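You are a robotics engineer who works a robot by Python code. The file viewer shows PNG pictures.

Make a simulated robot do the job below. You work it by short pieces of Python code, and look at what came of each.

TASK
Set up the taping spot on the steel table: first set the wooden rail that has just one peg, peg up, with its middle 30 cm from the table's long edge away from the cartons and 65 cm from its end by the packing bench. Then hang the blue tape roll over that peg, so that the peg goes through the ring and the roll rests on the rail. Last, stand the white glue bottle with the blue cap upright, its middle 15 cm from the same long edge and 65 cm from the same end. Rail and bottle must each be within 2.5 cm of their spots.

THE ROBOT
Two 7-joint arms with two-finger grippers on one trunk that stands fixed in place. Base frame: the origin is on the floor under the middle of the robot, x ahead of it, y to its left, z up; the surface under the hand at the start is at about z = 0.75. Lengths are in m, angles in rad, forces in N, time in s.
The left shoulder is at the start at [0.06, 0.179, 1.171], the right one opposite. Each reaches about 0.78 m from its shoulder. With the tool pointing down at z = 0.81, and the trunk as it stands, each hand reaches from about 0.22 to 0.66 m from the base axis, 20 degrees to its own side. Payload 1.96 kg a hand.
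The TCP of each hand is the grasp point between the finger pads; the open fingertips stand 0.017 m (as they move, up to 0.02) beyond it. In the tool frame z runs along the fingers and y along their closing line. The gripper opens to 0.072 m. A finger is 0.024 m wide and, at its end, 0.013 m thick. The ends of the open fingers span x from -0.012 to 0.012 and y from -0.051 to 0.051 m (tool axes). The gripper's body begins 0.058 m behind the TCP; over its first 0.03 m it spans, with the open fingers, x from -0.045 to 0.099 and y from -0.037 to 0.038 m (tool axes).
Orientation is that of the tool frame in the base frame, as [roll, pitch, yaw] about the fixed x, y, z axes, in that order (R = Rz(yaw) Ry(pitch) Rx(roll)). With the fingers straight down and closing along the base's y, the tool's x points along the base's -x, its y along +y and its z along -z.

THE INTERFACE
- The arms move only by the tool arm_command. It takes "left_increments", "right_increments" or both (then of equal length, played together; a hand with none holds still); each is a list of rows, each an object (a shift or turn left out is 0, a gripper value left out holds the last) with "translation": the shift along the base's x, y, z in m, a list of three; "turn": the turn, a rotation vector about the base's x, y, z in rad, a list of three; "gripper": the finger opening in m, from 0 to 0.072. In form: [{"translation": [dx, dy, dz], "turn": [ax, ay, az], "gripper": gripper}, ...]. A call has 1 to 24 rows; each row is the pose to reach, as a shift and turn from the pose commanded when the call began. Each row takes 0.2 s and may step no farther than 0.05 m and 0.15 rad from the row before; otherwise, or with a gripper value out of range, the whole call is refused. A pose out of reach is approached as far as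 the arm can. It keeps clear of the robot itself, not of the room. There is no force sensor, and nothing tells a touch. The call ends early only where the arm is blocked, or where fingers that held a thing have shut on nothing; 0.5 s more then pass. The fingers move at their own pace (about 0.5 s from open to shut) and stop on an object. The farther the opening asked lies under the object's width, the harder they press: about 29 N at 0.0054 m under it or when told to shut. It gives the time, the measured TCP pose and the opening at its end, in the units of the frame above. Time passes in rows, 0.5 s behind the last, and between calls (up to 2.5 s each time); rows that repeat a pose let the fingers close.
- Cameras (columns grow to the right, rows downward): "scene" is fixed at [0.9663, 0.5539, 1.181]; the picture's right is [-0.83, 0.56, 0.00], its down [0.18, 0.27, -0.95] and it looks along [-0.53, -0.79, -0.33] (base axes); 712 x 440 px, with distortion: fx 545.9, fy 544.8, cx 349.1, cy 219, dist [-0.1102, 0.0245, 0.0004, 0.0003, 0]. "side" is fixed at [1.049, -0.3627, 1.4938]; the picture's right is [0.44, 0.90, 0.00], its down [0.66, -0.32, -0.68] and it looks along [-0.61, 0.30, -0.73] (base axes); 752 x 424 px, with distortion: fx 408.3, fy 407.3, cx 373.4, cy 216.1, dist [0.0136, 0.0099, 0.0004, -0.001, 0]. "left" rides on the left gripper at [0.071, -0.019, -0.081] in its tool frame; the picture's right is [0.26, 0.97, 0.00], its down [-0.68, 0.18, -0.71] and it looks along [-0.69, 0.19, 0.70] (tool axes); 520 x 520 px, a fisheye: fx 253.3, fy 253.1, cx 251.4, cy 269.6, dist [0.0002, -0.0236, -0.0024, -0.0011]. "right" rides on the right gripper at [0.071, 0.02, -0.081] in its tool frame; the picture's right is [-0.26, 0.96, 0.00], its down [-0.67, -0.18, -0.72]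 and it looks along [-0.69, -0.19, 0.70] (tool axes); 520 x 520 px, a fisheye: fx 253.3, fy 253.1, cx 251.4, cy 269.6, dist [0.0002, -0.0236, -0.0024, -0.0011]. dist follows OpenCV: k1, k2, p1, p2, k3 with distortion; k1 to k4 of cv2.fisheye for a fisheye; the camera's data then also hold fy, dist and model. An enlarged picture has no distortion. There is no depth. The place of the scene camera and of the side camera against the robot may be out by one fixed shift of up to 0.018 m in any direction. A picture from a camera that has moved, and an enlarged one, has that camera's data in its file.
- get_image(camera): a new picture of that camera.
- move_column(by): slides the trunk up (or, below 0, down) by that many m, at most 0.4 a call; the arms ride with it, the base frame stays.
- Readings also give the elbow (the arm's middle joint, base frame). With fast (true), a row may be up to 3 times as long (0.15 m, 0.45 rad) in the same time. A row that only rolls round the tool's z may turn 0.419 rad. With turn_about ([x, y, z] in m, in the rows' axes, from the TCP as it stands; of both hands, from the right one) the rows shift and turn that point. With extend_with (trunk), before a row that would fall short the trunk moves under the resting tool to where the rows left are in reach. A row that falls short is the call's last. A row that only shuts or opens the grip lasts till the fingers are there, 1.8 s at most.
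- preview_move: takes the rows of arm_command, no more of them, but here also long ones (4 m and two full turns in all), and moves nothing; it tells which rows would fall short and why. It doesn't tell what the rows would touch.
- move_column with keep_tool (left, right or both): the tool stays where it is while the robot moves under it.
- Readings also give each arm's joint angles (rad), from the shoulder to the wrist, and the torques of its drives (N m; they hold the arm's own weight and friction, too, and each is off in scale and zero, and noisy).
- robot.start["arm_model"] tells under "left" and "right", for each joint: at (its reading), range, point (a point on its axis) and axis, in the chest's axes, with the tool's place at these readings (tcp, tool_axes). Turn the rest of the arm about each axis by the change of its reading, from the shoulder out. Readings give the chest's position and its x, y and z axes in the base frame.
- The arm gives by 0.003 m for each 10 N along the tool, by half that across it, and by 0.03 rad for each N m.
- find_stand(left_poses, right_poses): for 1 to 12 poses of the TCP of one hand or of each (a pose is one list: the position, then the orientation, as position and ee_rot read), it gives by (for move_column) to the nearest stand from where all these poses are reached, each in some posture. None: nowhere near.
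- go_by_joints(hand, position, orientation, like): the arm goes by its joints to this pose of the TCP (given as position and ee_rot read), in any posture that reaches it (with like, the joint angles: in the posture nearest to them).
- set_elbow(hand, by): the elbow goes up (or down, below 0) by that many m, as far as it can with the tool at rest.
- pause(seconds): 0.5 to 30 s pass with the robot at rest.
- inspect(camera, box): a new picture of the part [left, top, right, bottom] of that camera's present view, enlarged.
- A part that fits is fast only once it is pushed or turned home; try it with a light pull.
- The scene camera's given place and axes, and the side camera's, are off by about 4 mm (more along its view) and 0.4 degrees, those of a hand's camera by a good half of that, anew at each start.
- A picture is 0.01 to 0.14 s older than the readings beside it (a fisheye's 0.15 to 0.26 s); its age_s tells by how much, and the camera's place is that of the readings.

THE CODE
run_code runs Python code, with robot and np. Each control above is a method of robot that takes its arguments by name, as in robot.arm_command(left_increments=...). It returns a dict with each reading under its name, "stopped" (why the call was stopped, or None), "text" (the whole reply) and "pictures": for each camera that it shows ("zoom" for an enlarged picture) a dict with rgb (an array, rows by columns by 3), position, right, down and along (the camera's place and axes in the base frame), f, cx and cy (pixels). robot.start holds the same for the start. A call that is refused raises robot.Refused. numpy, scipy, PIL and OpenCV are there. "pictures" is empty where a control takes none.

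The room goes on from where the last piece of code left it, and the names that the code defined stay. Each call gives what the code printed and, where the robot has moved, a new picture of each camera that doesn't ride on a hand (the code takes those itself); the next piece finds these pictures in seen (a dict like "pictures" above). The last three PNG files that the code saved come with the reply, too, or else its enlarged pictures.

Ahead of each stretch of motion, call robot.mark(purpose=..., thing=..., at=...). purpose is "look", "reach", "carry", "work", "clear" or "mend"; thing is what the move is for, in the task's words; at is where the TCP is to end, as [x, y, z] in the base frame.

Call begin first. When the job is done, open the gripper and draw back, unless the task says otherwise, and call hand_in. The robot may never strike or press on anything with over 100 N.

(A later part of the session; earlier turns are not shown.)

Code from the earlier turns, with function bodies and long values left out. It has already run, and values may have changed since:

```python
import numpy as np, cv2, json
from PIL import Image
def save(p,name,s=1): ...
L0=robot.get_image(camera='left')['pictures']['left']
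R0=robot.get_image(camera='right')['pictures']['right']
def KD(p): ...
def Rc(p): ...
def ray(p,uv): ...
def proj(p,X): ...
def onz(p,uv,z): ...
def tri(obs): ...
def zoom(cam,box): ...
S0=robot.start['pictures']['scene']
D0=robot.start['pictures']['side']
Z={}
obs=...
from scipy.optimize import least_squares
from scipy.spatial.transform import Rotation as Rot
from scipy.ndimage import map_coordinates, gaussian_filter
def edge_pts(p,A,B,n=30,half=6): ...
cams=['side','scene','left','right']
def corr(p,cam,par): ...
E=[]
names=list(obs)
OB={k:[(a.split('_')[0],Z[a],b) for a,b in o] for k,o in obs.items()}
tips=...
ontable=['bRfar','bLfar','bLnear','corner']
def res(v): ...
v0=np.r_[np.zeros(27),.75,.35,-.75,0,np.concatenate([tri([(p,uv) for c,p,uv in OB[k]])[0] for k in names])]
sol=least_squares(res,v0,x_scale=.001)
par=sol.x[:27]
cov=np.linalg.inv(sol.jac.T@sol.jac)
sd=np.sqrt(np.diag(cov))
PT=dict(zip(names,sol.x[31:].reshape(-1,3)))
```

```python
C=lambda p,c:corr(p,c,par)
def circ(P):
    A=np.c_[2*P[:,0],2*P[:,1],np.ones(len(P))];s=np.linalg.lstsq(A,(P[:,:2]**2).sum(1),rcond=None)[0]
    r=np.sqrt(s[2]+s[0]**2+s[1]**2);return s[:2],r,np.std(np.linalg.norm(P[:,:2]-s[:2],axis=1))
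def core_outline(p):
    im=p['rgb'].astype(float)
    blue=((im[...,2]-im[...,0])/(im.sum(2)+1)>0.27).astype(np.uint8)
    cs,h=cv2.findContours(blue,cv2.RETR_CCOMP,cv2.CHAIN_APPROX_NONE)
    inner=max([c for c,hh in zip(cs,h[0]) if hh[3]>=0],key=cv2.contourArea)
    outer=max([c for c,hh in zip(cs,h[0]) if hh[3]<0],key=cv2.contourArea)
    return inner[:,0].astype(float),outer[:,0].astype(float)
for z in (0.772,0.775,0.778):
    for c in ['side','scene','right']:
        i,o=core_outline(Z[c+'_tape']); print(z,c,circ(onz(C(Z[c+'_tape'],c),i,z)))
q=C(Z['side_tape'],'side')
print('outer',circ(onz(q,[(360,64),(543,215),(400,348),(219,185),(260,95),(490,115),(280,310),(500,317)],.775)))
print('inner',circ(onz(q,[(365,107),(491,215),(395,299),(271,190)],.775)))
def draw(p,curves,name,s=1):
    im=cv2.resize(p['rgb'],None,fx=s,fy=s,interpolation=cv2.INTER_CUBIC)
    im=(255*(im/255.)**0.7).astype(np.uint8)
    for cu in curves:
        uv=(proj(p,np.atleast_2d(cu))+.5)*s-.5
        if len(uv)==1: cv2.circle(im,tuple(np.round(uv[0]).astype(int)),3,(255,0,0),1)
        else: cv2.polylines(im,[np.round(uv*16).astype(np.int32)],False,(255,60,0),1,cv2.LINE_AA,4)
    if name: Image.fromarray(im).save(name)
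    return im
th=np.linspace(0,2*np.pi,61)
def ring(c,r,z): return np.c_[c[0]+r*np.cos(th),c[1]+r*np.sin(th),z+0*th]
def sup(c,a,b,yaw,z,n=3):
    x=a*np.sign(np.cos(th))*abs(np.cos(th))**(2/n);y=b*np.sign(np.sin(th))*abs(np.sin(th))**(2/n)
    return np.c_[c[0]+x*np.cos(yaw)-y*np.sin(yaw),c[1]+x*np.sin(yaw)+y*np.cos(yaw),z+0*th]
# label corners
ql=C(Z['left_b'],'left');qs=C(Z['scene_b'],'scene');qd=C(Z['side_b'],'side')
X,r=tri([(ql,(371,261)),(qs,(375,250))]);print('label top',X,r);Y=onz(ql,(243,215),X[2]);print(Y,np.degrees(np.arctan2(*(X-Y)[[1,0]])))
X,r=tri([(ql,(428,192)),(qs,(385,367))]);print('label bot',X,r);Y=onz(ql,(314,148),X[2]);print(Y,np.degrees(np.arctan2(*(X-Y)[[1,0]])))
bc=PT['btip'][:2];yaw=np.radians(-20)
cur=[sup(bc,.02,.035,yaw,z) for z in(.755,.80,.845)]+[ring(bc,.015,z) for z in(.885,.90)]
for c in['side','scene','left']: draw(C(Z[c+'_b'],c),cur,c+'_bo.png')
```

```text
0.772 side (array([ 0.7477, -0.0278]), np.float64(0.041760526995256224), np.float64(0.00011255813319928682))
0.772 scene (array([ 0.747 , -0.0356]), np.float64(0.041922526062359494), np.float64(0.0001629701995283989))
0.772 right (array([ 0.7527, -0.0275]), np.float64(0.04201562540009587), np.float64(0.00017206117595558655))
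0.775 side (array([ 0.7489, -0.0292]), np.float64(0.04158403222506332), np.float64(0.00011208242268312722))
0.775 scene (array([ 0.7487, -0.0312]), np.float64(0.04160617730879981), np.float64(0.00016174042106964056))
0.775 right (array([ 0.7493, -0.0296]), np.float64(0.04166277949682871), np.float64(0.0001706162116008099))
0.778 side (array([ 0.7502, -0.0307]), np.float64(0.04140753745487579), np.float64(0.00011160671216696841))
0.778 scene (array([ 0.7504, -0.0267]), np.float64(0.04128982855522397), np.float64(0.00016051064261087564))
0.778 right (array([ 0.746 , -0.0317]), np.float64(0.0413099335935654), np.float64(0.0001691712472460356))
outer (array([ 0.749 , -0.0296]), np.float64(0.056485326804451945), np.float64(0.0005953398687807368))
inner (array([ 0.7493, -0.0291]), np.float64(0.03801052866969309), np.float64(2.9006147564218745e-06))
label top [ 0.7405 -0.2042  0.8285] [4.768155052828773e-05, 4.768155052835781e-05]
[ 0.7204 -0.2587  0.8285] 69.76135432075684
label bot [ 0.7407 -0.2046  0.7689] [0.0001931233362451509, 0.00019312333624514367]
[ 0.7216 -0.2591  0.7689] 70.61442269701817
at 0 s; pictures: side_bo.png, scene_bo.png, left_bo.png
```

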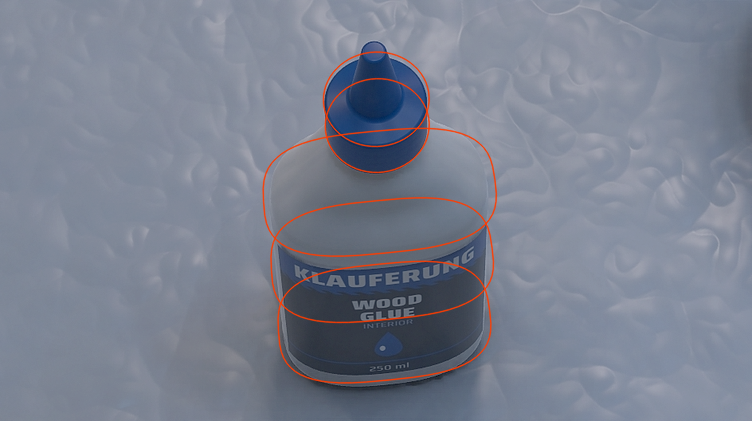

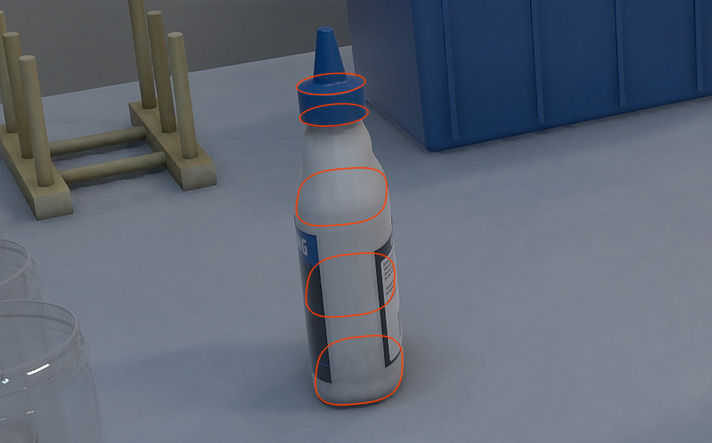

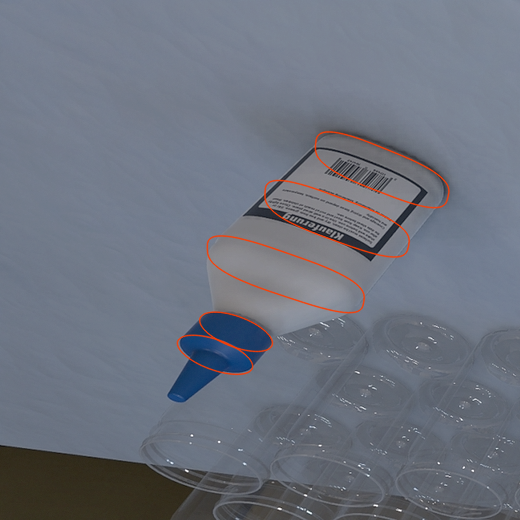

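```python
AM=robot.start['arm_model']
def fk(hand,q,chest):
    m=AM[hand];R=np.eye(3);t=np.zeros(3);pts=[]
    for i in range(7):
        p=np.array(m['point'][i]);a=np.array(m['axis'][i]);a/=np.linalg.norm(a)
        pts.append(R@p+t)
        Ri=Rot.from_rotvec(a*(q[i]-m['at'][i])).as_matrix()
        t=R@(p-Ri@p)+t;R=R@Ri
    return R@np.array(m['tcp'])+t+chest,R@np.array(m['tool_axes']).T,np.array(pts)+chest
def ik(hand,P,R,chest,q0):
    lo,hi=np.array(AM[hand]['range']).T
    def f(q):
        p,r,_=fk(hand,q,chest)
        return np.r_[(p-P)*10,Rot.from_matrix(r@R.T).as_rotvec(),0.003*q[2],0.0005*(q-q0)]
    s=least_squares(f,np.clip(q0,lo+1e-3,hi-1e-3),bounds=(lo,hi));return s.x,np.linalg.norm(s.fun[:3])/10,np.linalg.norm(s.fun[3:6])
RD=np.diag([-1.,1,-1])
def ori(head,lean,roll=0):
    return Rot.from_euler('z',head,degrees=True).as_matrix()@Rot.from_euler('y',-lean,degrees=True).as_matrix()@RD@Rot.from_euler('z',roll,degrees=True).as_matrix()
rpy=lambda R:list(Rot.from_matrix(R).as_euler('xyz'))
ch0=np.array(robot.start['chest position'])
TC=np.array([0.749,-0.0297])
for lean in(42,45,48,52):
  for roll in(0,180):
    P=np.array([TC[0]-.004,TC[1]+.0445,.775]);R=ori(0,lean,roll)
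    try: fs=robot.find_stand(left_poses=[list(P)+rpy(R)])['text']
    except Exception as e: fs=str(e)
    print(lean,roll,fs[:200])
    for dz in(-.18,-.24):
        for j7 in ([0] if roll==0 else [2.8,-2.8]):
            print('   ',dz,*[np.round(a,3) for a in ik('left',P,R,ch0+[0,0,dz],np.array([-.3,1.2,0,.7,0,.5,j7]))])
Z['scene_j']=zoom('scene',[0,225,200,440]);Z['side_j']=zoom('side',[370,340,570,424]);Z['scene_cam']=zoom('scene',[305,0,410,115])
for k in['scene_j','side_j','scene_cam']:draw(Z[k],[],k+'.png',1.5)
```

```text
42 0 by: None
    -0.18 [-0.29   1.575 -0.038  0.237 -0.276  0.639  0.466] 0.0 0.003
    -0.24 [-0.289  1.346 -0.015  0.472 -0.304  0.637  0.471] 0.0 0.0
42 180 by: None
    -0.18 [-0.595  1.649 -1.361  0.617  1.571  0.617  3.002] 0.004 0.077
    -0.18 [-0.289  1.575 -0.033  0.237 -0.282  0.64  -2.675] 0.0 0.003
    -0.24 [-0.629  1.558 -1.432  0.675  1.57   0.731  3.002] 0.003 0.067
    -0.24 [-0.288  1.344 -0.012  0.475 -0.308  0.636 -2.669] 0.0 0.0
45 0 by: None
    -0.18 [-0.295  1.443 -0.024  0.505 -0.425  0.471  0.609] 0.0 0.0
    -0.24 [-0.296  1.279 -0.022  0.619 -0.388  0.516  0.564] 0.0 0.0
45 180 by: None
    -0.18 [-0.622  1.653 -1.354  0.654  1.57   0.567  3.002] 0.002 0.055
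    -0.18 [-0.294  1.442 -0.02   0.507 -0.431  0.47  -2.53 ] 0.0 0.0
    -0.24 [-0.66   1.562 -1.427  0.717  1.57   0.683  3.002] 0.002 0.043
    -0.24 [-0.294  1.278 -0.018  0.621 -0.395  0.516 -2.575] 0.0 0.0
48 0 by: None
    -0.18 [-0.304  1.396 -0.037  0.618 -0.562  0.372  0.76 ] 0.0 0.0
    -0.24 [-0.304  1.239 -0.032  0.718 -0.497  0.421  0.681] 0.0 0.0
48 180 by: None
    -0.18 [-0.649  1.657 -1.344  0.691  1.57   0.513  3.002] 0.001 0.034
    -0.18 [-0.302  1.396 -0.031  0.62  -0.572  0.372 -2.377] 0.0 0.0
    -0.24 [-0.69   1.566 -1.419  0.759  1.568  0.628  3.002] 0.001 0.022
    -0.24 [-0.302  1.238 -0.026  0.719 -0.506  0.421 -2.456] 0.0 0.0
52 0 by: None
    -0.18 [-0.319  1.362 -0.06   0.719 -0.834  0.276  1.053] 0.0 0.0
    -0.24 [-0.318  1.205 -0.051  0.815 -0.706  0.319  0.906] 0.0 0.0
52 180 by: None
    -0.18 [-0.683  1.662 -1.325  0.737  1.565  0.432  3.002] 0.0 0.01
    -0.18 [-0.316  1.362 -0.052  0.72  -0.848  0.277 -2.081] 0.0 0.0
    -0.24 [-0.707  1.487 -1.215  0.817  1.373  0.471  3.002] 0.0 0.0
    -0.24 [-0.315  1.204 -0.044  0.816 -0.719  0.32  -2.229] 0.0 0.0
at 0 s; pictures: scene, side, scene_j.png, side_j.png, scene_cam.png
```

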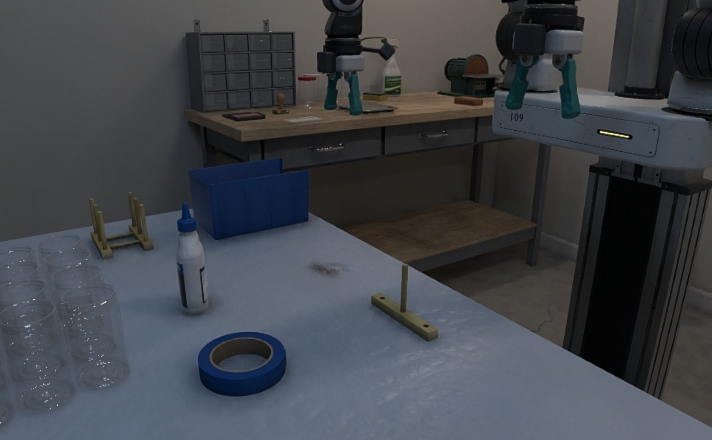

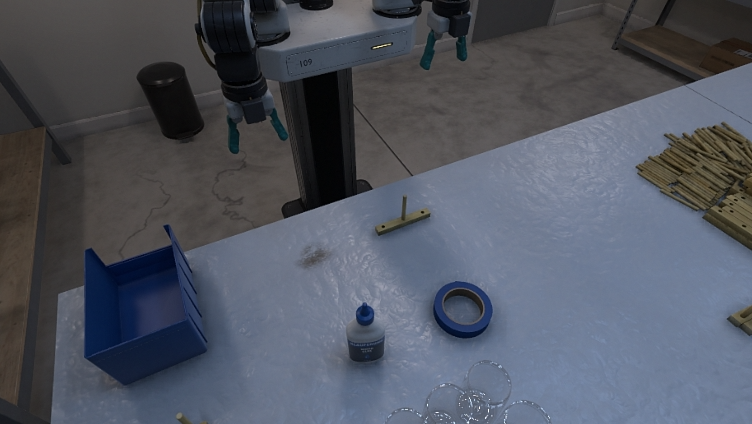

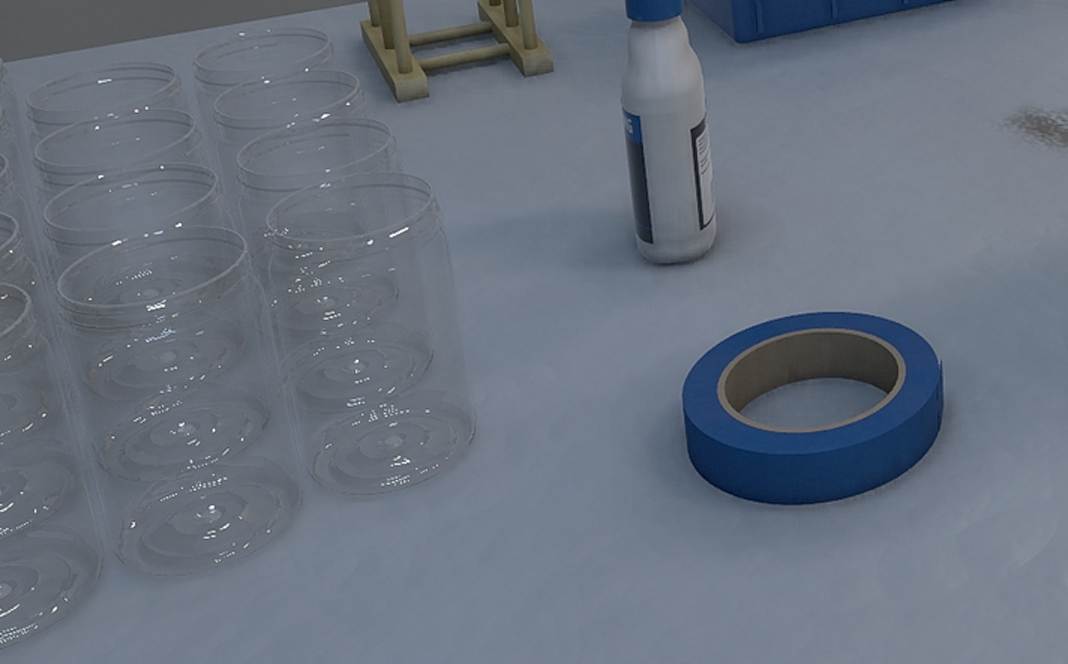

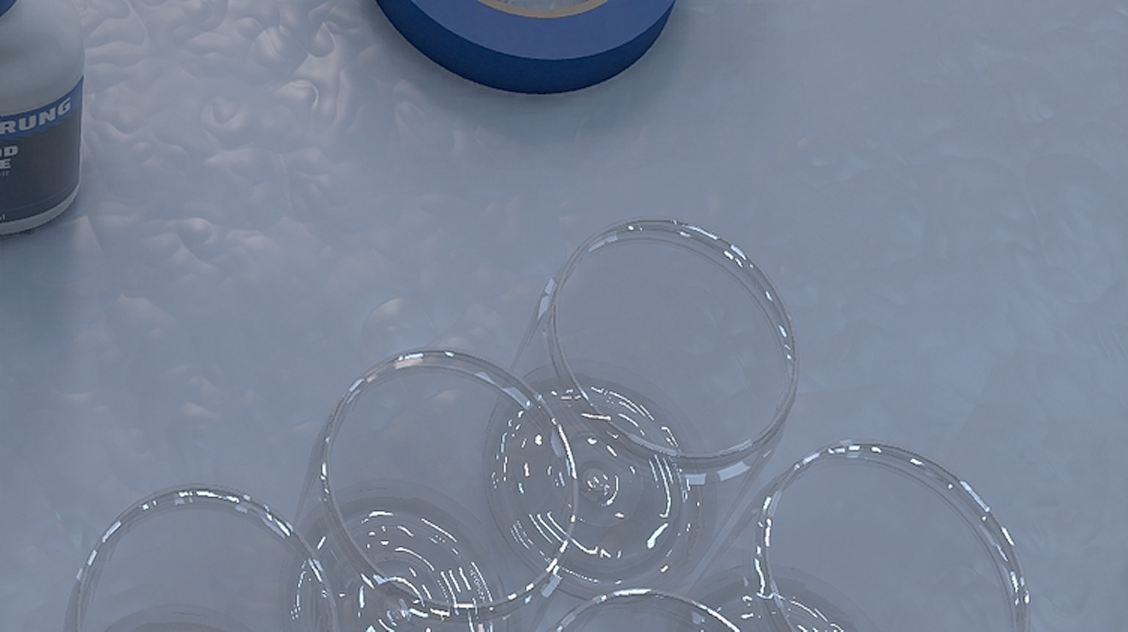

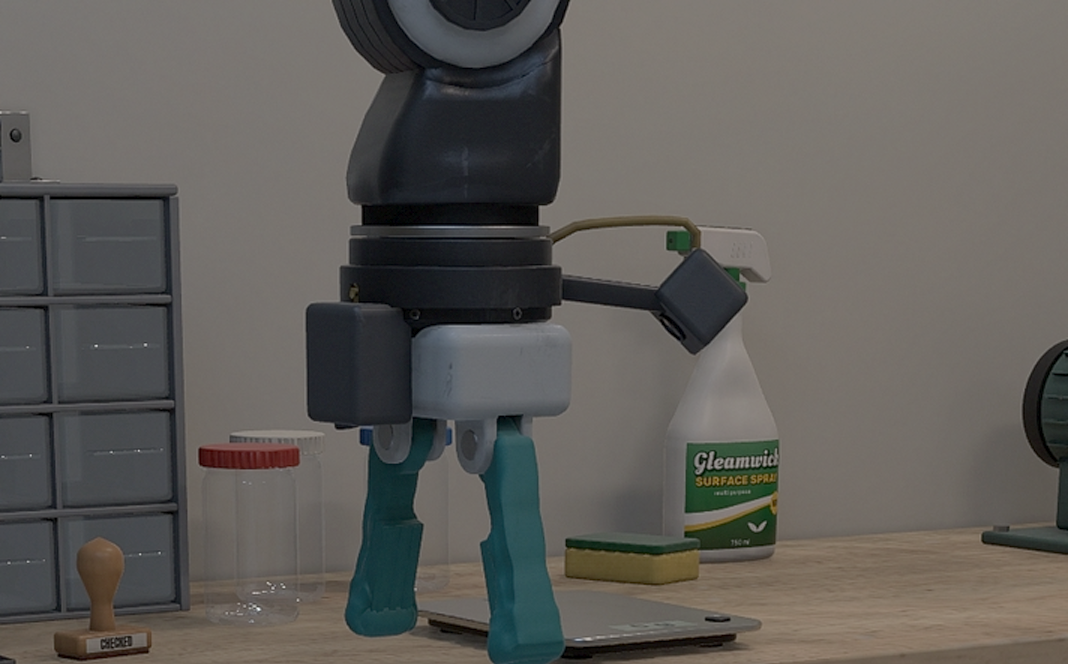

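```python
print(tri([(C(Z['scene_j'],'scene'),(395/1.5,440/1.5)),(C(Z['side_j'],'side'),(597/1.5,484/1.5))]))
print(tri([(C(Z['scene_j'],'scene'),(351/1.5,208/1.5)),(C(Z['side_j'],'side'),(674/1.5,339/1.5))]))
import time
def fs(hand,P,R):
    t=time.time()
    r=robot.find_stand(**{hand+'_poses':[list(map(float,P))+rpy(R)]})
    w=np.array(P)-0.188*R[:,2];sh=np.array([.06,.179 if hand=='left' else -.179])
    return r['text'][:200],round(float(np.linalg.norm(w[:2]-sh)),3),round(time.time()-t,1)
for lean in (30,45): print('rail',lean,fs('right',[.645,-.1,.815],ori(5,lean)))
for lean in (55,70,85): print('bottle',lean,fs('right',[.74,-.2365,.897],ori(-5,lean)))
for lean in (45,52,60): 
    print('tapeR',lean,fs('right',[.74,-.074,.775],ori(-5,lean)))
    print('tapeL',lean,fs('left',[.745,.015,.775],ori(0,lean)))
for x in (.66,.68,.70,.72,.73): print(x,fs('left',[x,.015,.775],ori(0,45)))
```

```text
(array([ 0.9112, -0.1121,  0.756 ]), [0.0011949166561231756, 0.0011949166561229907])
(array([ 0.9119, -0.1123,  0.8691]), [0.00045276606499313117, 0.0004527660649930973])
rail 30 ('by: -0.2', 0.496, 0.1)
rail 45 ('by: -0.1', 0.458, 0.1)
bottle 55 ('by: -0.1', 0.528, 0.1)
bottle 70 ('by: -0.2', 0.506, 0.1)
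bottle 85 ('by: -0.2', 0.495, 0.1)
tapeR 45 ('by: None', 0.56, 0.1)
tapeL 45 ('by: None', 0.576, 0.1)
tapeR 52 ('by: -0.3', 0.545, 0.1)
tapeL 52 ('by: None', 0.561, 0.1)
tapeR 60 ('by: -0.3', 0.531, 0.1)
tapeL 60 ('by: -0.3', 0.547, 0.1)
0.66 ('by: -0.2', 0.495, 0.1)
0.68 ('by: -0.2', 0.514, 0.1)
0.7 ('by: -0.2', 0.533, 0.1)
0.72 ('by: -0.2', 0.552, 0.1)
0.73 ('by: None', 0.562, 0.1)
at 0 s; pictures: scene, side
```

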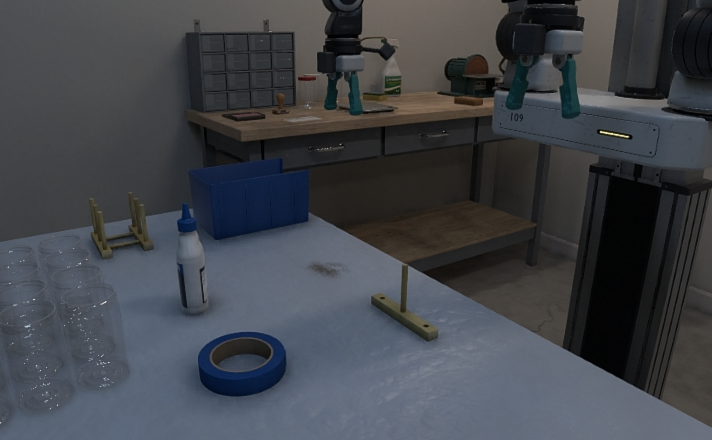

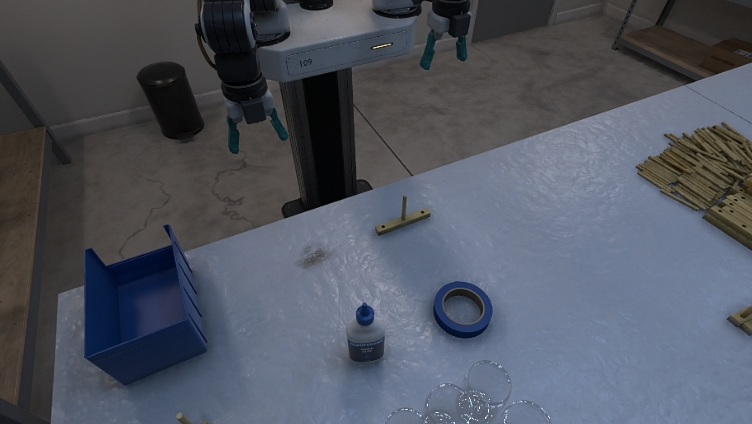

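```python
CMD={h:[np.array(robot.start[h+'_position']),Rot.from_euler('xyz',robot.start[h+'_ee_rot']).as_matrix()] for h in('left','right')}
def row(h,P,R,g=None):
    r={'translation':[float(a) for a in np.array(P)-CMD[h][0]],'turn':[float(a) for a in Rot.from_matrix(R@CMD[h][1].T).as_rotvec()]}
    if g is not None:r['gripper']=float(g)
    return r
xs=np.arange(.70,.775,.005)
r=robot.preview_move(left_increments=[row('left',[.55,.05,1.05],ori(0,45))]+[row('left',[x,.015,1.035],ori(0,45)) for x in xs])
print(xs);print(r['text'])
r=robot.preview_move(right_increments=[row('right',[.55,-.15,1.05],ori(-5,45))]+[row('right',[x,-.074,1.035],ori(-5,45)) for x in xs])
print(r['text'])
```

```text
[0.7   0.705 0.71  0.715 0.72  0.725 0.73  0.735 0.74  0.745 0.75  0.755
 0.76  0.765 0.77  0.775]
left hand would fall short: row 15, 16, 17 (row 15: the arm is stretched; short by 0.006 m and 0.0 rad; no clear posture reaches the last pose from here; with extend_with the robot looks for a place from which the rows are in reach)
right hand would fall short: row 17 (row 17: the arm is stretched; short by 0.007 m and 0.0 rad; no clear posture reaches the last pose from here; with extend_with the robot looks for a place from which the rows are in reach)
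at 0 s; pictures: scene, side
```

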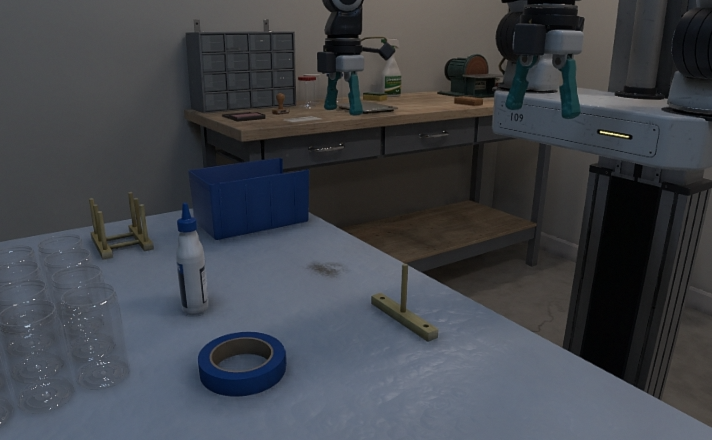

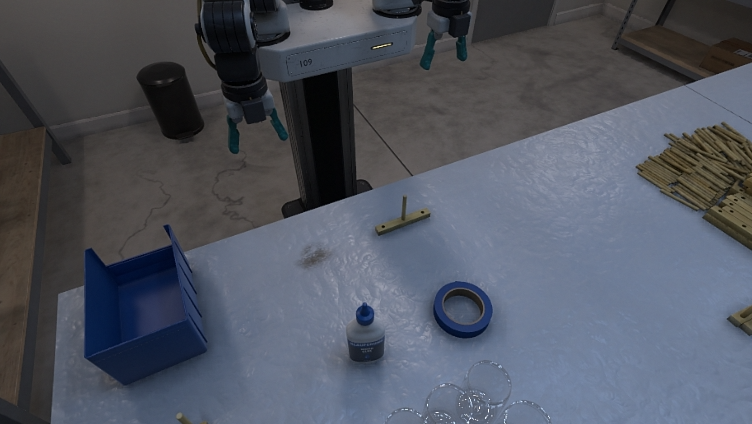

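```python
from scipy.spatial.transform import Slerp
ST=dict(robot.start)
def upd(r):
    global ST
    ST={**ST,**r}
    for h in('left','right'):
        CMD[h]=[np.array(ST[h+'_position'],float),Rot.from_euler('xyz',ST[h+'_ee_rot']).as_matrix()]
    return r
def show(h):
    R=CMD[h][1];z=R[:,2]
    print(h,'t',ST['clock'],'stop',ST['stopped'],CMD[h][0],'head/lean',np.degrees([np.arctan2(-R[0,1],R[1,1]),np.arccos(-z[2]),np.arcsin(R[2,1])]),'w',ST[h+'_width'],'q',ST[h+'_joint angles'],'chest',ST['chest position'])
def path(h,pts,R=None,g=None,v=0.035,w=0.11,nmin=3,rfrac=1.0):
    """Bezier curve from the present pose by control points pts, eased."""
    P0,R0=CMD[h];R=R0 if R is None else R
    cp=np.array([P0]+[np.array(p,float) for p in pts]);u=np.linspace(0,1,400)
    B=np.repeat(cp[None],len(u),0)
    while B.shape[1]>1:B=B[:,:-1]*(1-u)[:,None,None]+B[:,1:]*u[:,None,None]
    B=B[:,0];s=np.r_[0,np.cumsum(np.linalg.norm(np.diff(B,axis=0),axis=1))]
    ang=Rot.from_matrix(R@R0.T).magnitude()
    n=int(max(nmin,np.ceil(1.3*s[-1]/v),np.ceil(1.3*ang/w/rfrac)))
    t=np.arange(1,n+1)/n;e=0.5*t+0.5*(1-np.cos(np.pi*t))/2
    sl=Slerp([0,1],Rot.from_matrix([R0,R]))
    return [(np.array([np.interp(k*s[-1],s,B[:,i]) for i in range(3)]),sl(min(1,k/rfrac)).as_matrix(),g) for k in e]
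def go(check=True,**kw):
    a={h+'_increments':[row(h,*p) for p in ps] for h,ps in kw.items()}
    n=max(len(v) for v in a.values())
    for k in a:a[k]+= [a[k][-1]]*(n-len(a[k]))
    if check:
        t=robot.preview_move(**a)['text']
        if 'would fall short' in t: raise RuntimeError(t)
    r=upd(robot.arm_command(**a))
    for h in kw:show(h)
    return r
ch=ch0+[0,0,-.21]
q=np.array(ST['right_joint angles'])
for nm,P,R in [('pre',[.44,-.031,.835],ori(13,25)),('pick',[.482,-.022,.81],ori(13,25)),('mid',[.56,-.06,.85],ori(13,25)),('above',[.642,-.102,.84],ori(13,25)),('place',[.642,-.102,.81],ori(13,25)),
  ('wait',[.6,-.27,.91],ori(-10,42)),('b',[.738,-.236,.9],ori(-5,42)),('bup',[.72,-.236,.95],ori(-5,42)),('bp',[.494,-.1,.9],ori(10,42))]:
    q,e1,e2=ik('right',np.array(P),R,ch,q);print(nm,np.round(q,2),round(e1,4),round(e2,3))
q=np.array(ST['left_joint angles'])
for nm,P,R in [('mid',[.55,.08,.87],ori(0,23)),('pre',[.72,.02,.83],ori(0,45)),('pick',[.745,.015,.775],ori(0,45)),('up',[.73,.01,.89],ori(0,45)),('above',[.645,-.05,.89],ori(0,45)),('place',[.645,-.05,.79],ori(0,45))]:
    q,e1,e2=ik('left',np.array(P),R,ch,q);print(nm,np.round(q,2),round(e1,4),round(e2,3))
print(robot.preview_move(right_increments=[row('right',CMD['right'][0]+[.01,0,0],CMD['right'][1])])['text'])
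```

```text
pre [-0.4   0.23  0.    2.18 -0.25  0.31  0.4 ] 0.0 0.0
pick [-0.38  0.41  0.    2.01 -0.23  0.29  0.36] 0.0 0.0
mid [-0.23  0.51  0.01  1.7  -0.01  0.5   0.02] 0.0 0.0
above [-0.11  0.79  0.    1.27  0.07  0.65 -0.16] 0.0 0.0
place [-0.12  0.84  0.    1.29  0.09  0.59 -0.17] 0.0 0.0
wait [ 0.15  0.42 -0.02  1.73 -0.    0.26  0.01] 0.0 0.0
b [ 0.08  0.98  0.    0.84 -0.    0.59  0.01] 0.0 0.0
bup [ 0.09  0.84  0.    0.93 -0.    0.64  0.  ] 0.0 0.0
bp [-0.18  0.1   0.    2.21 -0.04  0.1   0.04] 0.0 0.0
mid [-0.24  0.45 -0.    1.71 -0.16  0.6   0.35] 0.0 0.0
pre [-0.3   1.06 -0.02  0.95 -0.49  0.42  0.67] 0.0 0.0
pick [-0.29  1.35  0.    0.58 -0.45  0.49  0.61] 0.0 0.0
up [-0.3   1.05  0.    0.77 -0.39  0.6   0.54] 0.0 0.0
above [-0.48  0.76 -0.01  1.27 -0.72  0.49  1.01] 0.0 0.0
place [-0.48  0.95 -0.02  1.29 -1.07  0.36  1.4 ] 0.0 0.0
every row is in reach
at 0 s; pictures: scene, side
```

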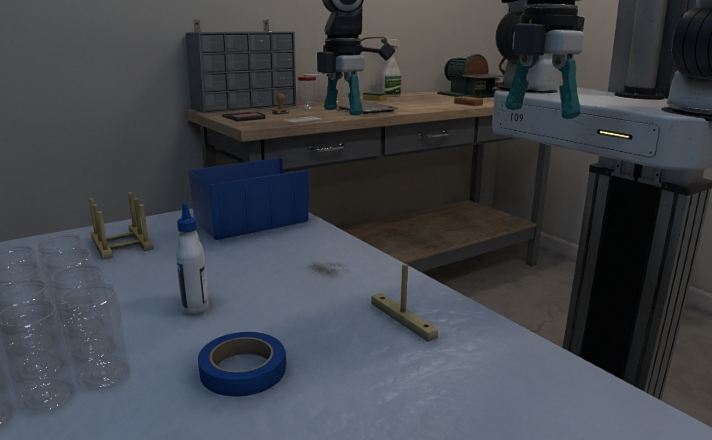

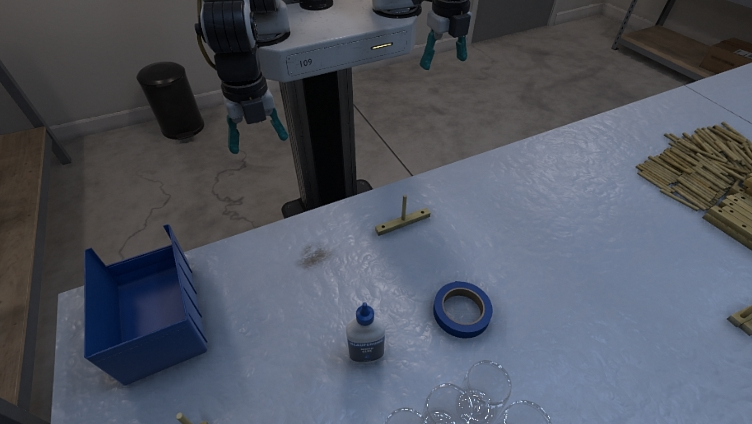

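```python
robot.mark(purpose='reach',thing='wooden rail with one peg',at=[.482,-.022,.81])
upd(robot.move_column(by=-0.21));show('right');show('left')
RR=ori(13,24)
go(right=path('right',[[.405,-.06,.84],[.446,-.030,.828]],RR,0.04))
p=robot.get_image(camera='right')['pictures']['right'];R1=p
rail=np.array([PT[k] for k in('cRfar','cRnear','cLnear','cLfar','cRfar')])
draw(C(p,'right'),[rail,PT['pegtop'],PT['holeR'],PT['holeL'],CMD['right'][0]],'r1.png',2);
```

```text
right t 3.1 stop None [ 0.4235 -0.2925  0.8368] head/lean [-0.0342  0.1946  0.0913] w 0.0719 q [0.281, 0.333, -0.024, 1.948, 0.012, 0.862, -0.311] chest [0.0022, -0.0011, 0.9596]
left t 3.1 stop None [0.3868 0.1123 0.8825] head/lean [ 0.034   0.1195 -0.034 ] w 0.0722 q [-0.176, 0.087, 0.024, 2.11, -0.003, 0.944, 0.201] chest [0.0022, -0.0011, 0.9596]
right t 6.5 stop None [ 0.4457 -0.0291  0.8304] head/lean [13.0941 24.0647 -0.1356] w 0.0402 q [-0.298, 0.262, 0.11, 2.154, -0.314, 0.326, 0.447] chest [0.0013, 0.0001, 0.9613]
at 7 s; pictures: scene, side, r1.png
```

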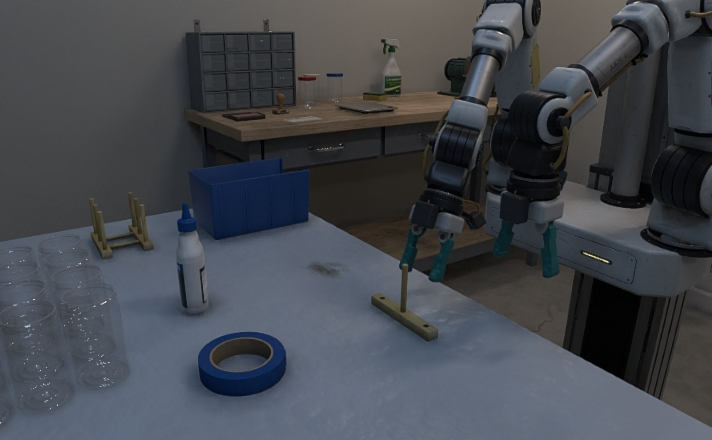

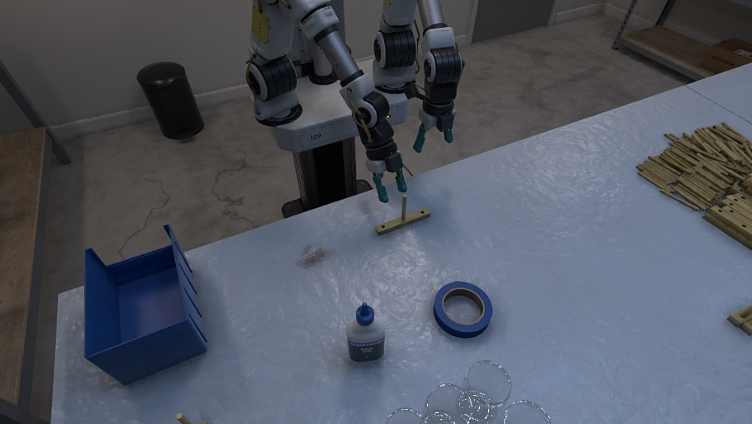

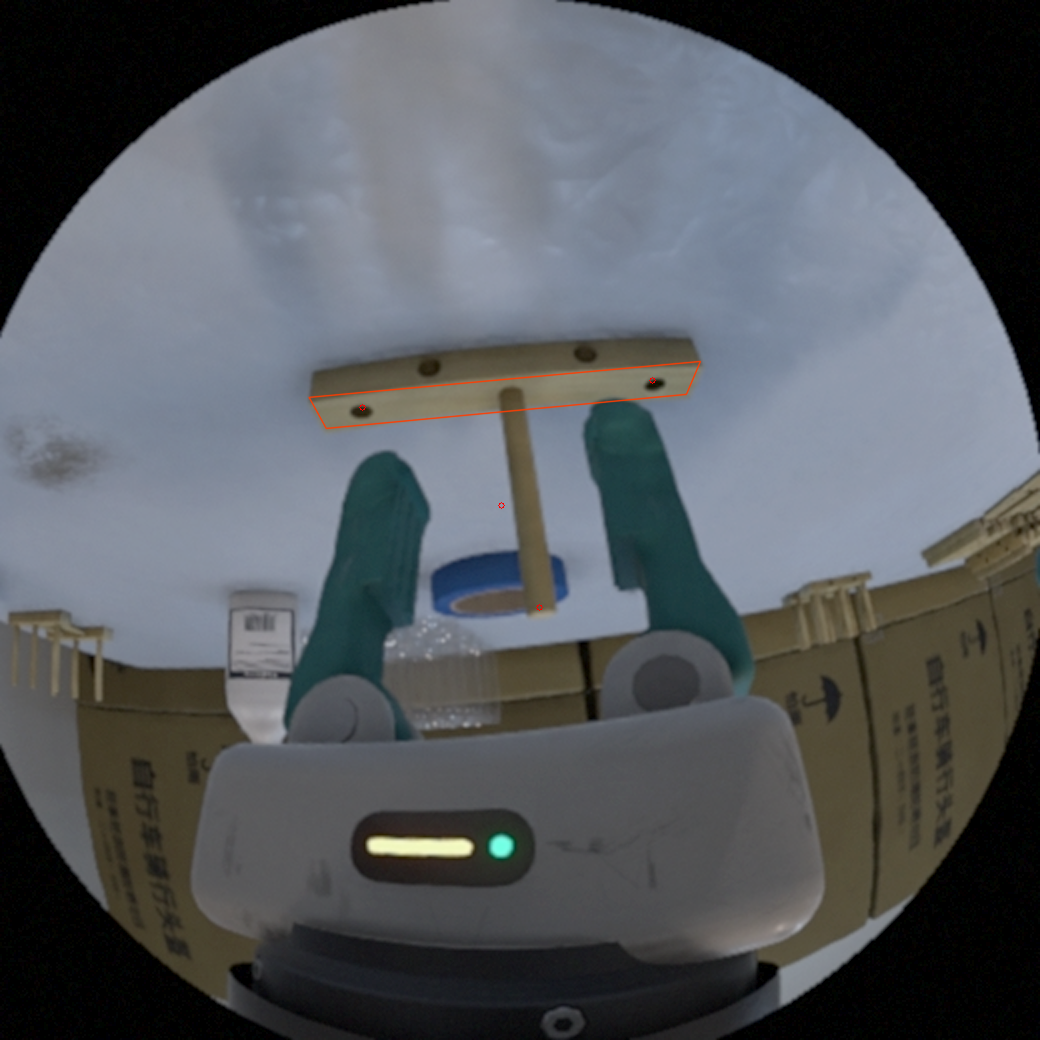

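```python
peg=PT['pegtop'][:2]
G1=np.r_[peg,0.794]-0.014*RR[:,2];print(G1)
ps=path('right',[G1],RR,0.04,v=0.02)
go(right=ps+[(G1,RR,0.0)])
Pg1,Rg1=[a.copy() for a in CMD['right']]
p=robot.get_image(camera='right')['pictures']['right']
draw(C(p,'right'),[rail,PT['pegtop'],CMD['right'][0]],'r1.png',1.5);
draw(C(zoom('scene',[355,235,465,350]),'scene'),[rail,CMD['right'][0]],'s1.png');
```

```text
[ 0.4837 -0.0216  0.8068]
right t 8.2 stop None [ 0.4849 -0.0216  0.805 ] head/lean [13.2257 23.8924  0.031 ] w 0.0086 q [-0.295, 0.431, 0.094, 1.997, -0.326, 0.314, 0.436] chest [0.0015, 0.0001, 0.9613]
at 8 s; pictures: scene, side, r1.png, s1.png
```

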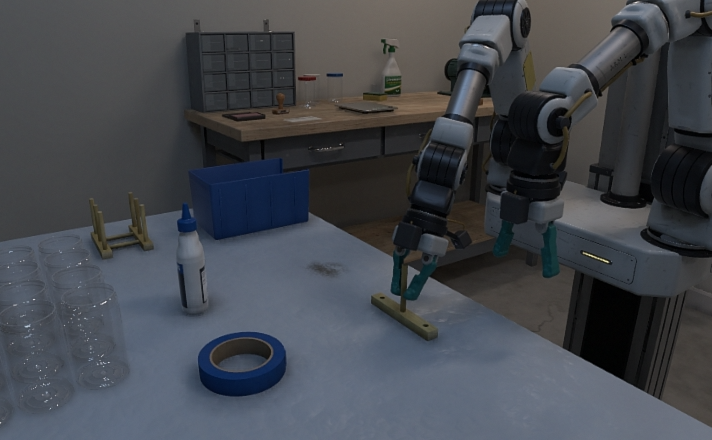

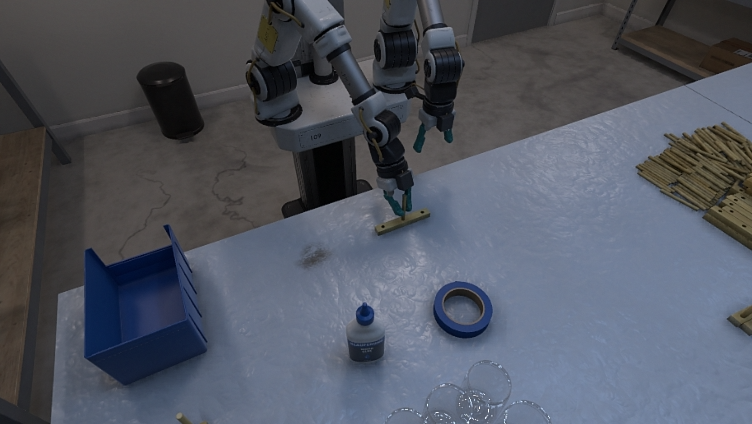

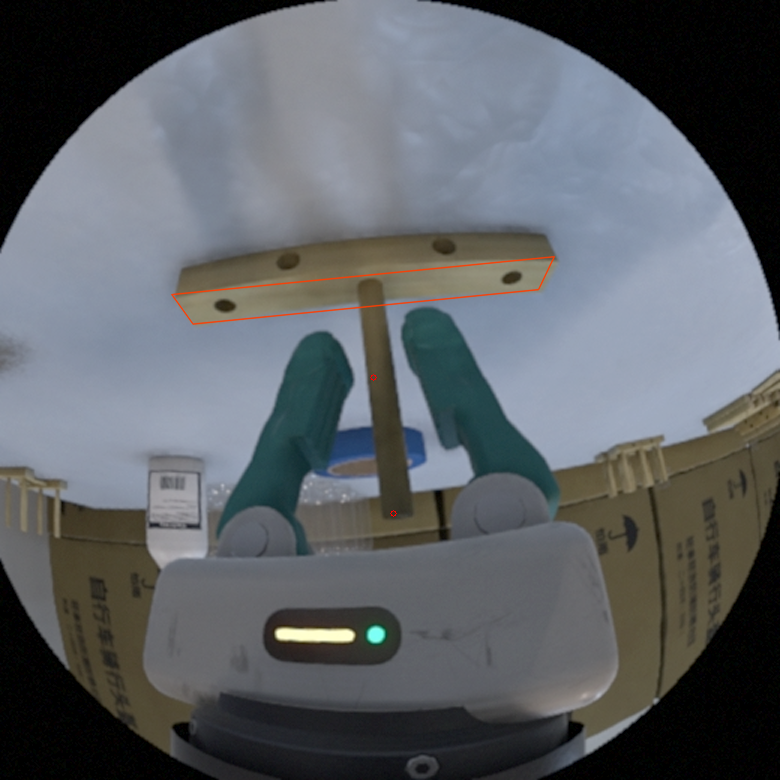

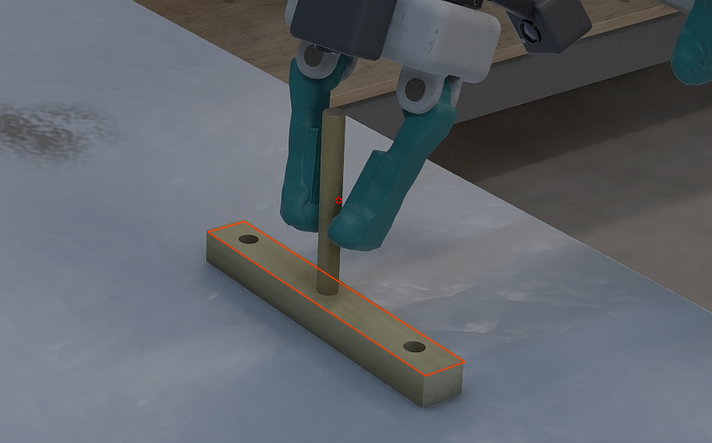

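```python
RT=np.array([0.6492,-0.1008]);BT=np.array([0.4992,-0.1008])
sh=np.r_[RT-peg,0];E1=Pg1+sh
robot.mark(purpose='carry',thing='wooden rail with one peg',at=[float(a) for a in E1])
go(right=path('right',[Pg1+[0,0,.05],E1+[0,0,.05],E1+[0,0,.012]],Rg1,None,v=0.03))
d=CMD['right'][0]-Pg1
p=robot.get_image(camera='right')['pictures']['right']
draw(C(p,'right'),[rail+d,PT['pegtop']+d],'r1.png',1.5);
def zat(cam,X,hw=50):
    u=proj(C({'side':D0,'scene':S0}[cam],cam),X);W,H={'side':(752,424),'scene':(712,440)}[cam]
    return C(zoom(cam,[int(max(0,u[0]-hw)),int(max(0,u[1]-hw)),int(min(W,u[0]+hw)),int(min(H,u[1]+hw))]),cam)
for c in('scene','side'):draw(zat(c,np.r_[RT,.8]),[rail+d,PT['pegtop']+d],c+'1.png')
```

```text
right t 10.5 stop None [ 0.6433 -0.1028  0.8183] head/lean [12.9966 23.9497  0.031 ] w 0.0086 q [0.026, 0.84, 0.223, 1.269, -0.187, 0.635, -0.01] chest [0.0017, 0.0006, 0.961]
at 10 s; pictures: scene, side, r1.png, scene1.png, side1.png
```

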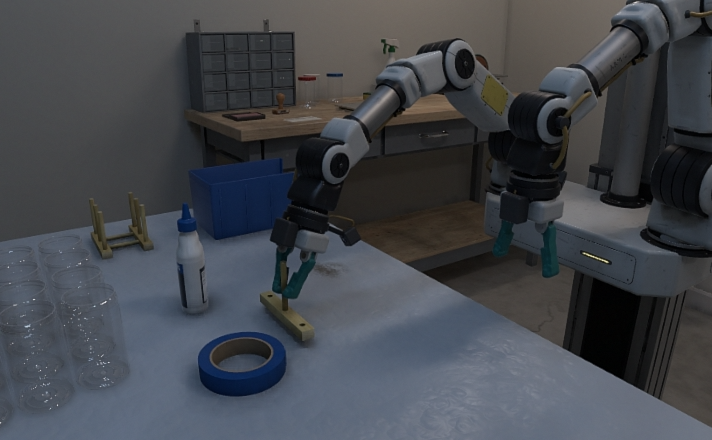

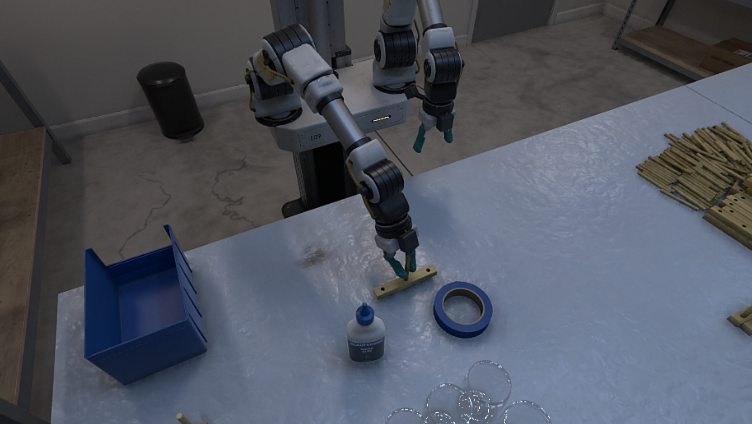

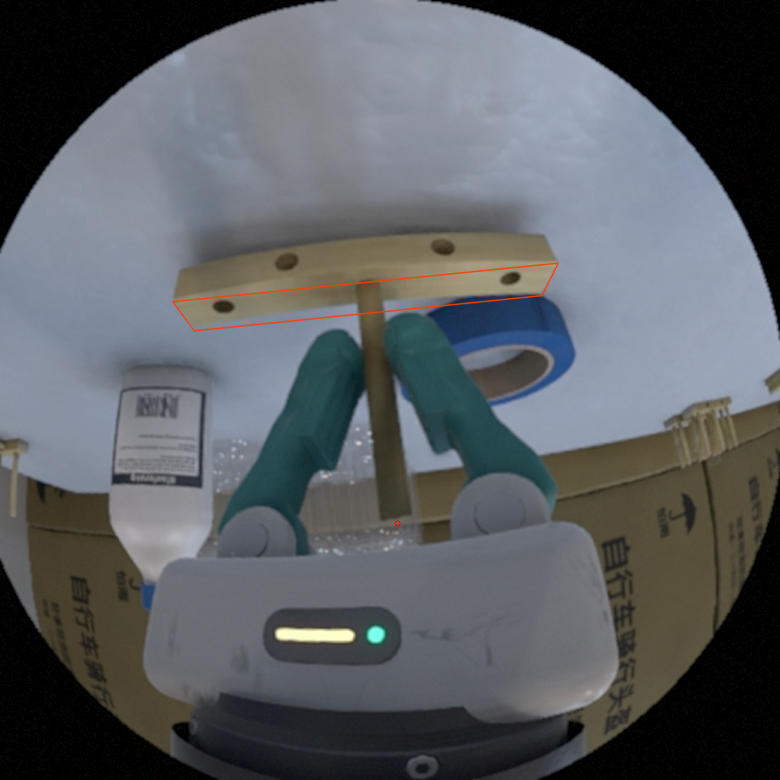

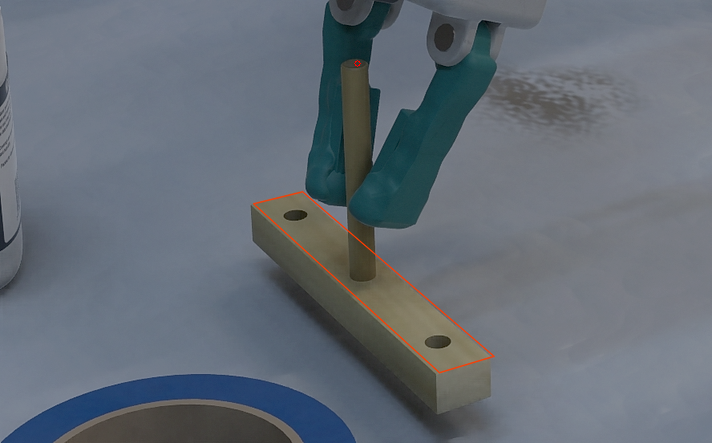

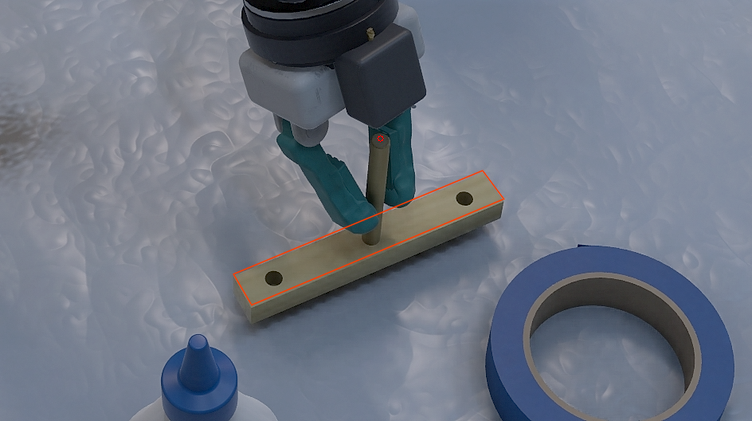

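```python
zb=C(zoom('right',[55,235,165,420]),'right')
wd=np.array([np.cos(np.radians(70)),np.sin(np.radians(70))])
cur=[np.array([np.r_[bc-wd*.04,z],np.r_[bc+wd*.04,z]]) for z in np.arange(.84,.905,.01)]+[np.array([np.r_[bc+wd*s,.75],np.r_[bc+wd*s,.93]]) for s in(-.033,-.015,0,.015,.033)]
draw(zb,cur,'zb.png',2)
zs=C(zoom('scene',[160,198,220,268]),'scene')
draw(zs,[ring(bc,.0145,z) for z in(.875,.8845,.8985)],'zs.png',1.5);
```

```text
at 10 s; pictures: zb.png, zs.png
```

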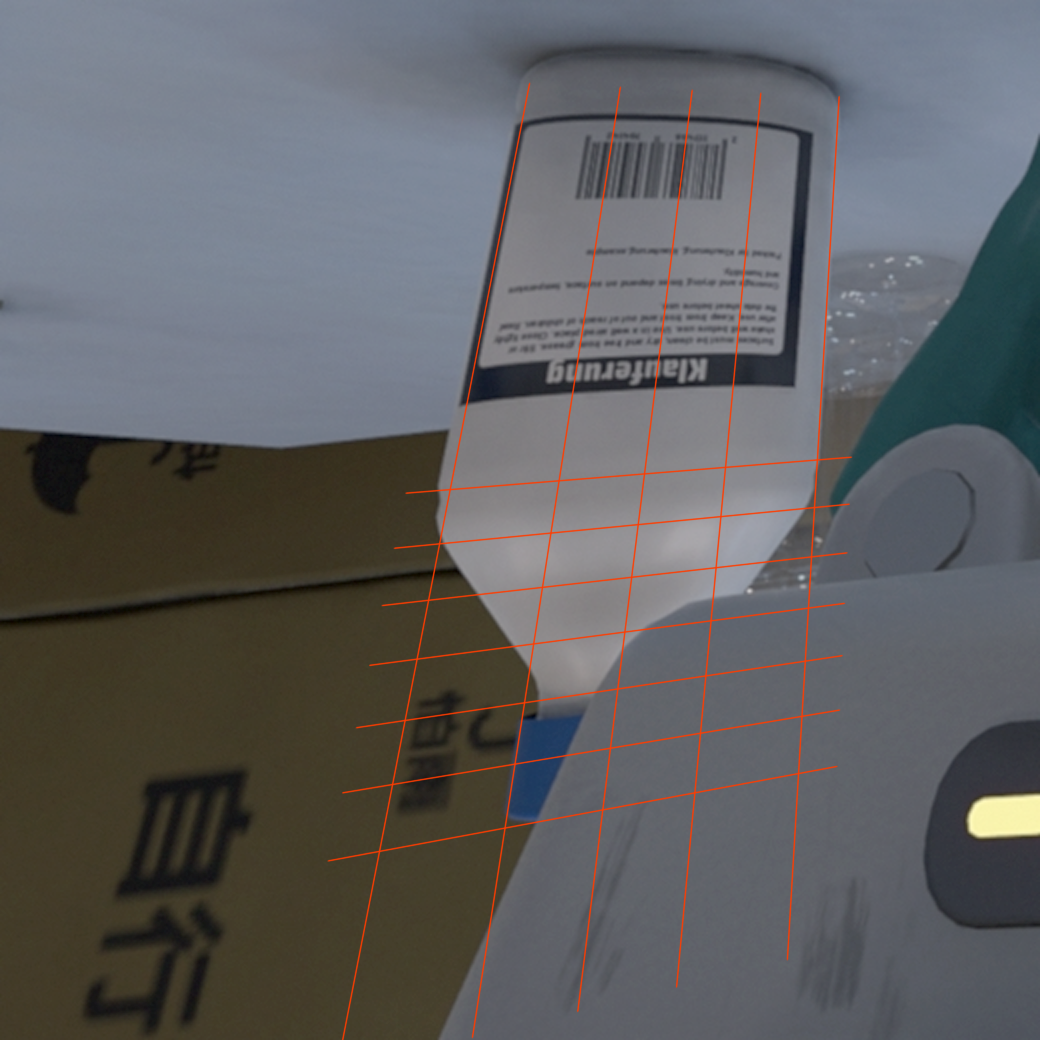

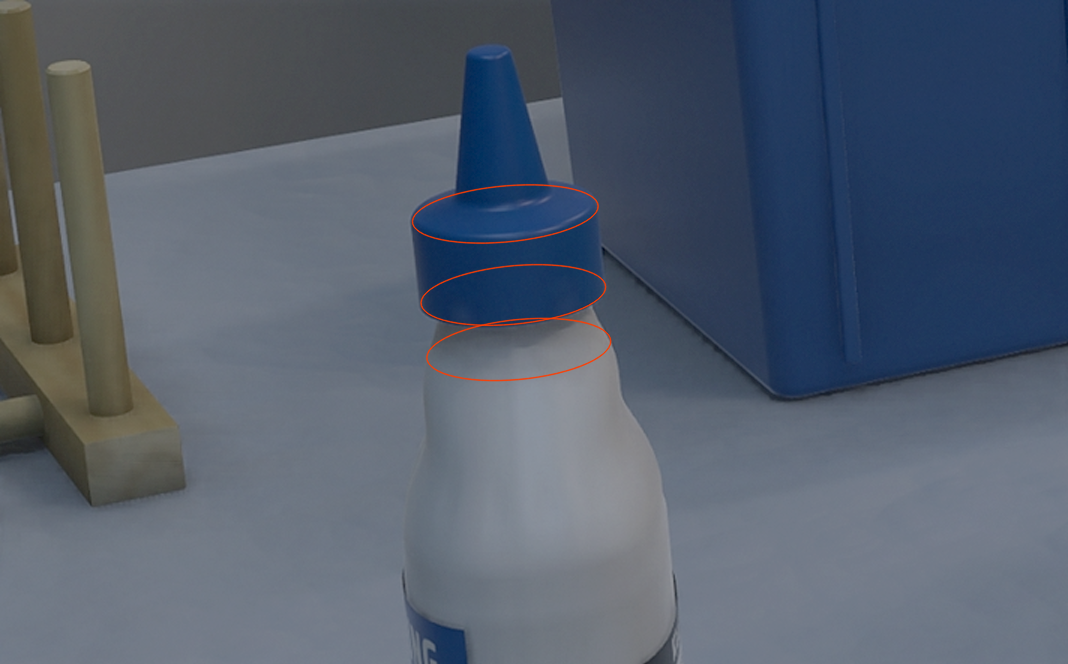

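```python
E1=np.r_[CMD['right'][0][:2]+[.001,.0005],Pg1[2]-.0005]
go(right=path('right',[E1],None,None,nmin=3))
RB=ori(-5,42);W=np.array([.655,-.235,.915])
robot.mark(purpose='clear',thing='wooden rail with one peg',at=[float(a) for a in W])
P,R=CMD['right']
back=P+np.array([-.045*np.cos(np.radians(13)),-.045*np.sin(np.radians(13)),.03])
ps=[(P,R,.045),(P,R,.045)]
pp=path('right',[P+[-.07,-.016,.03],[.55,-.13,.90],[.58,-.235,.92],W],RB,.055,v=.035)
for a in pp:print(a[0])
go(right=ps+pp)
d=np.r_[RT-peg,0]
for c in('scene','side'):Z[c+'_rail2']=zat(c,np.r_[RT,.8],55);draw(Z[c+'_rail2'],[rail+d,PT['pegtop']+d],c+'1.png')
```

```text
right t 11.4 stop None [ 0.6458 -0.1018  0.8048] head/lean [12.9966 23.9497  0.031 ] w 0.0086 q [0.021, 0.869, 0.218, 1.258, -0.19, 0.613, -0.009] chest [0.0016, 0.0006, 0.961]
[ 0.6319 -0.1051  0.8116]
[ 0.6142 -0.1104  0.8231]
[ 0.5957 -0.1193  0.8402]
[ 0.5813 -0.1348  0.8618]
[ 0.5765 -0.1579  0.8836]
[ 0.5833 -0.1846  0.9003]
[ 0.5989 -0.2085  0.9103]
[ 0.6192 -0.2252  0.9148]
[ 0.6393 -0.2332  0.9156]
[ 0.655 -0.235  0.915]
right t 14.7 stop None [ 0.6531 -0.2365  0.9128] head/lean [-5.1868 41.9979  0.0678] w 0.0553 q [0.175, 0.576, 0.105, 1.477, -0.12, 0.358, 0.077] chest [0.0016, 0.0004, 0.961]
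at 15 s; pictures: scene, side, scene1.png, side1.png
```

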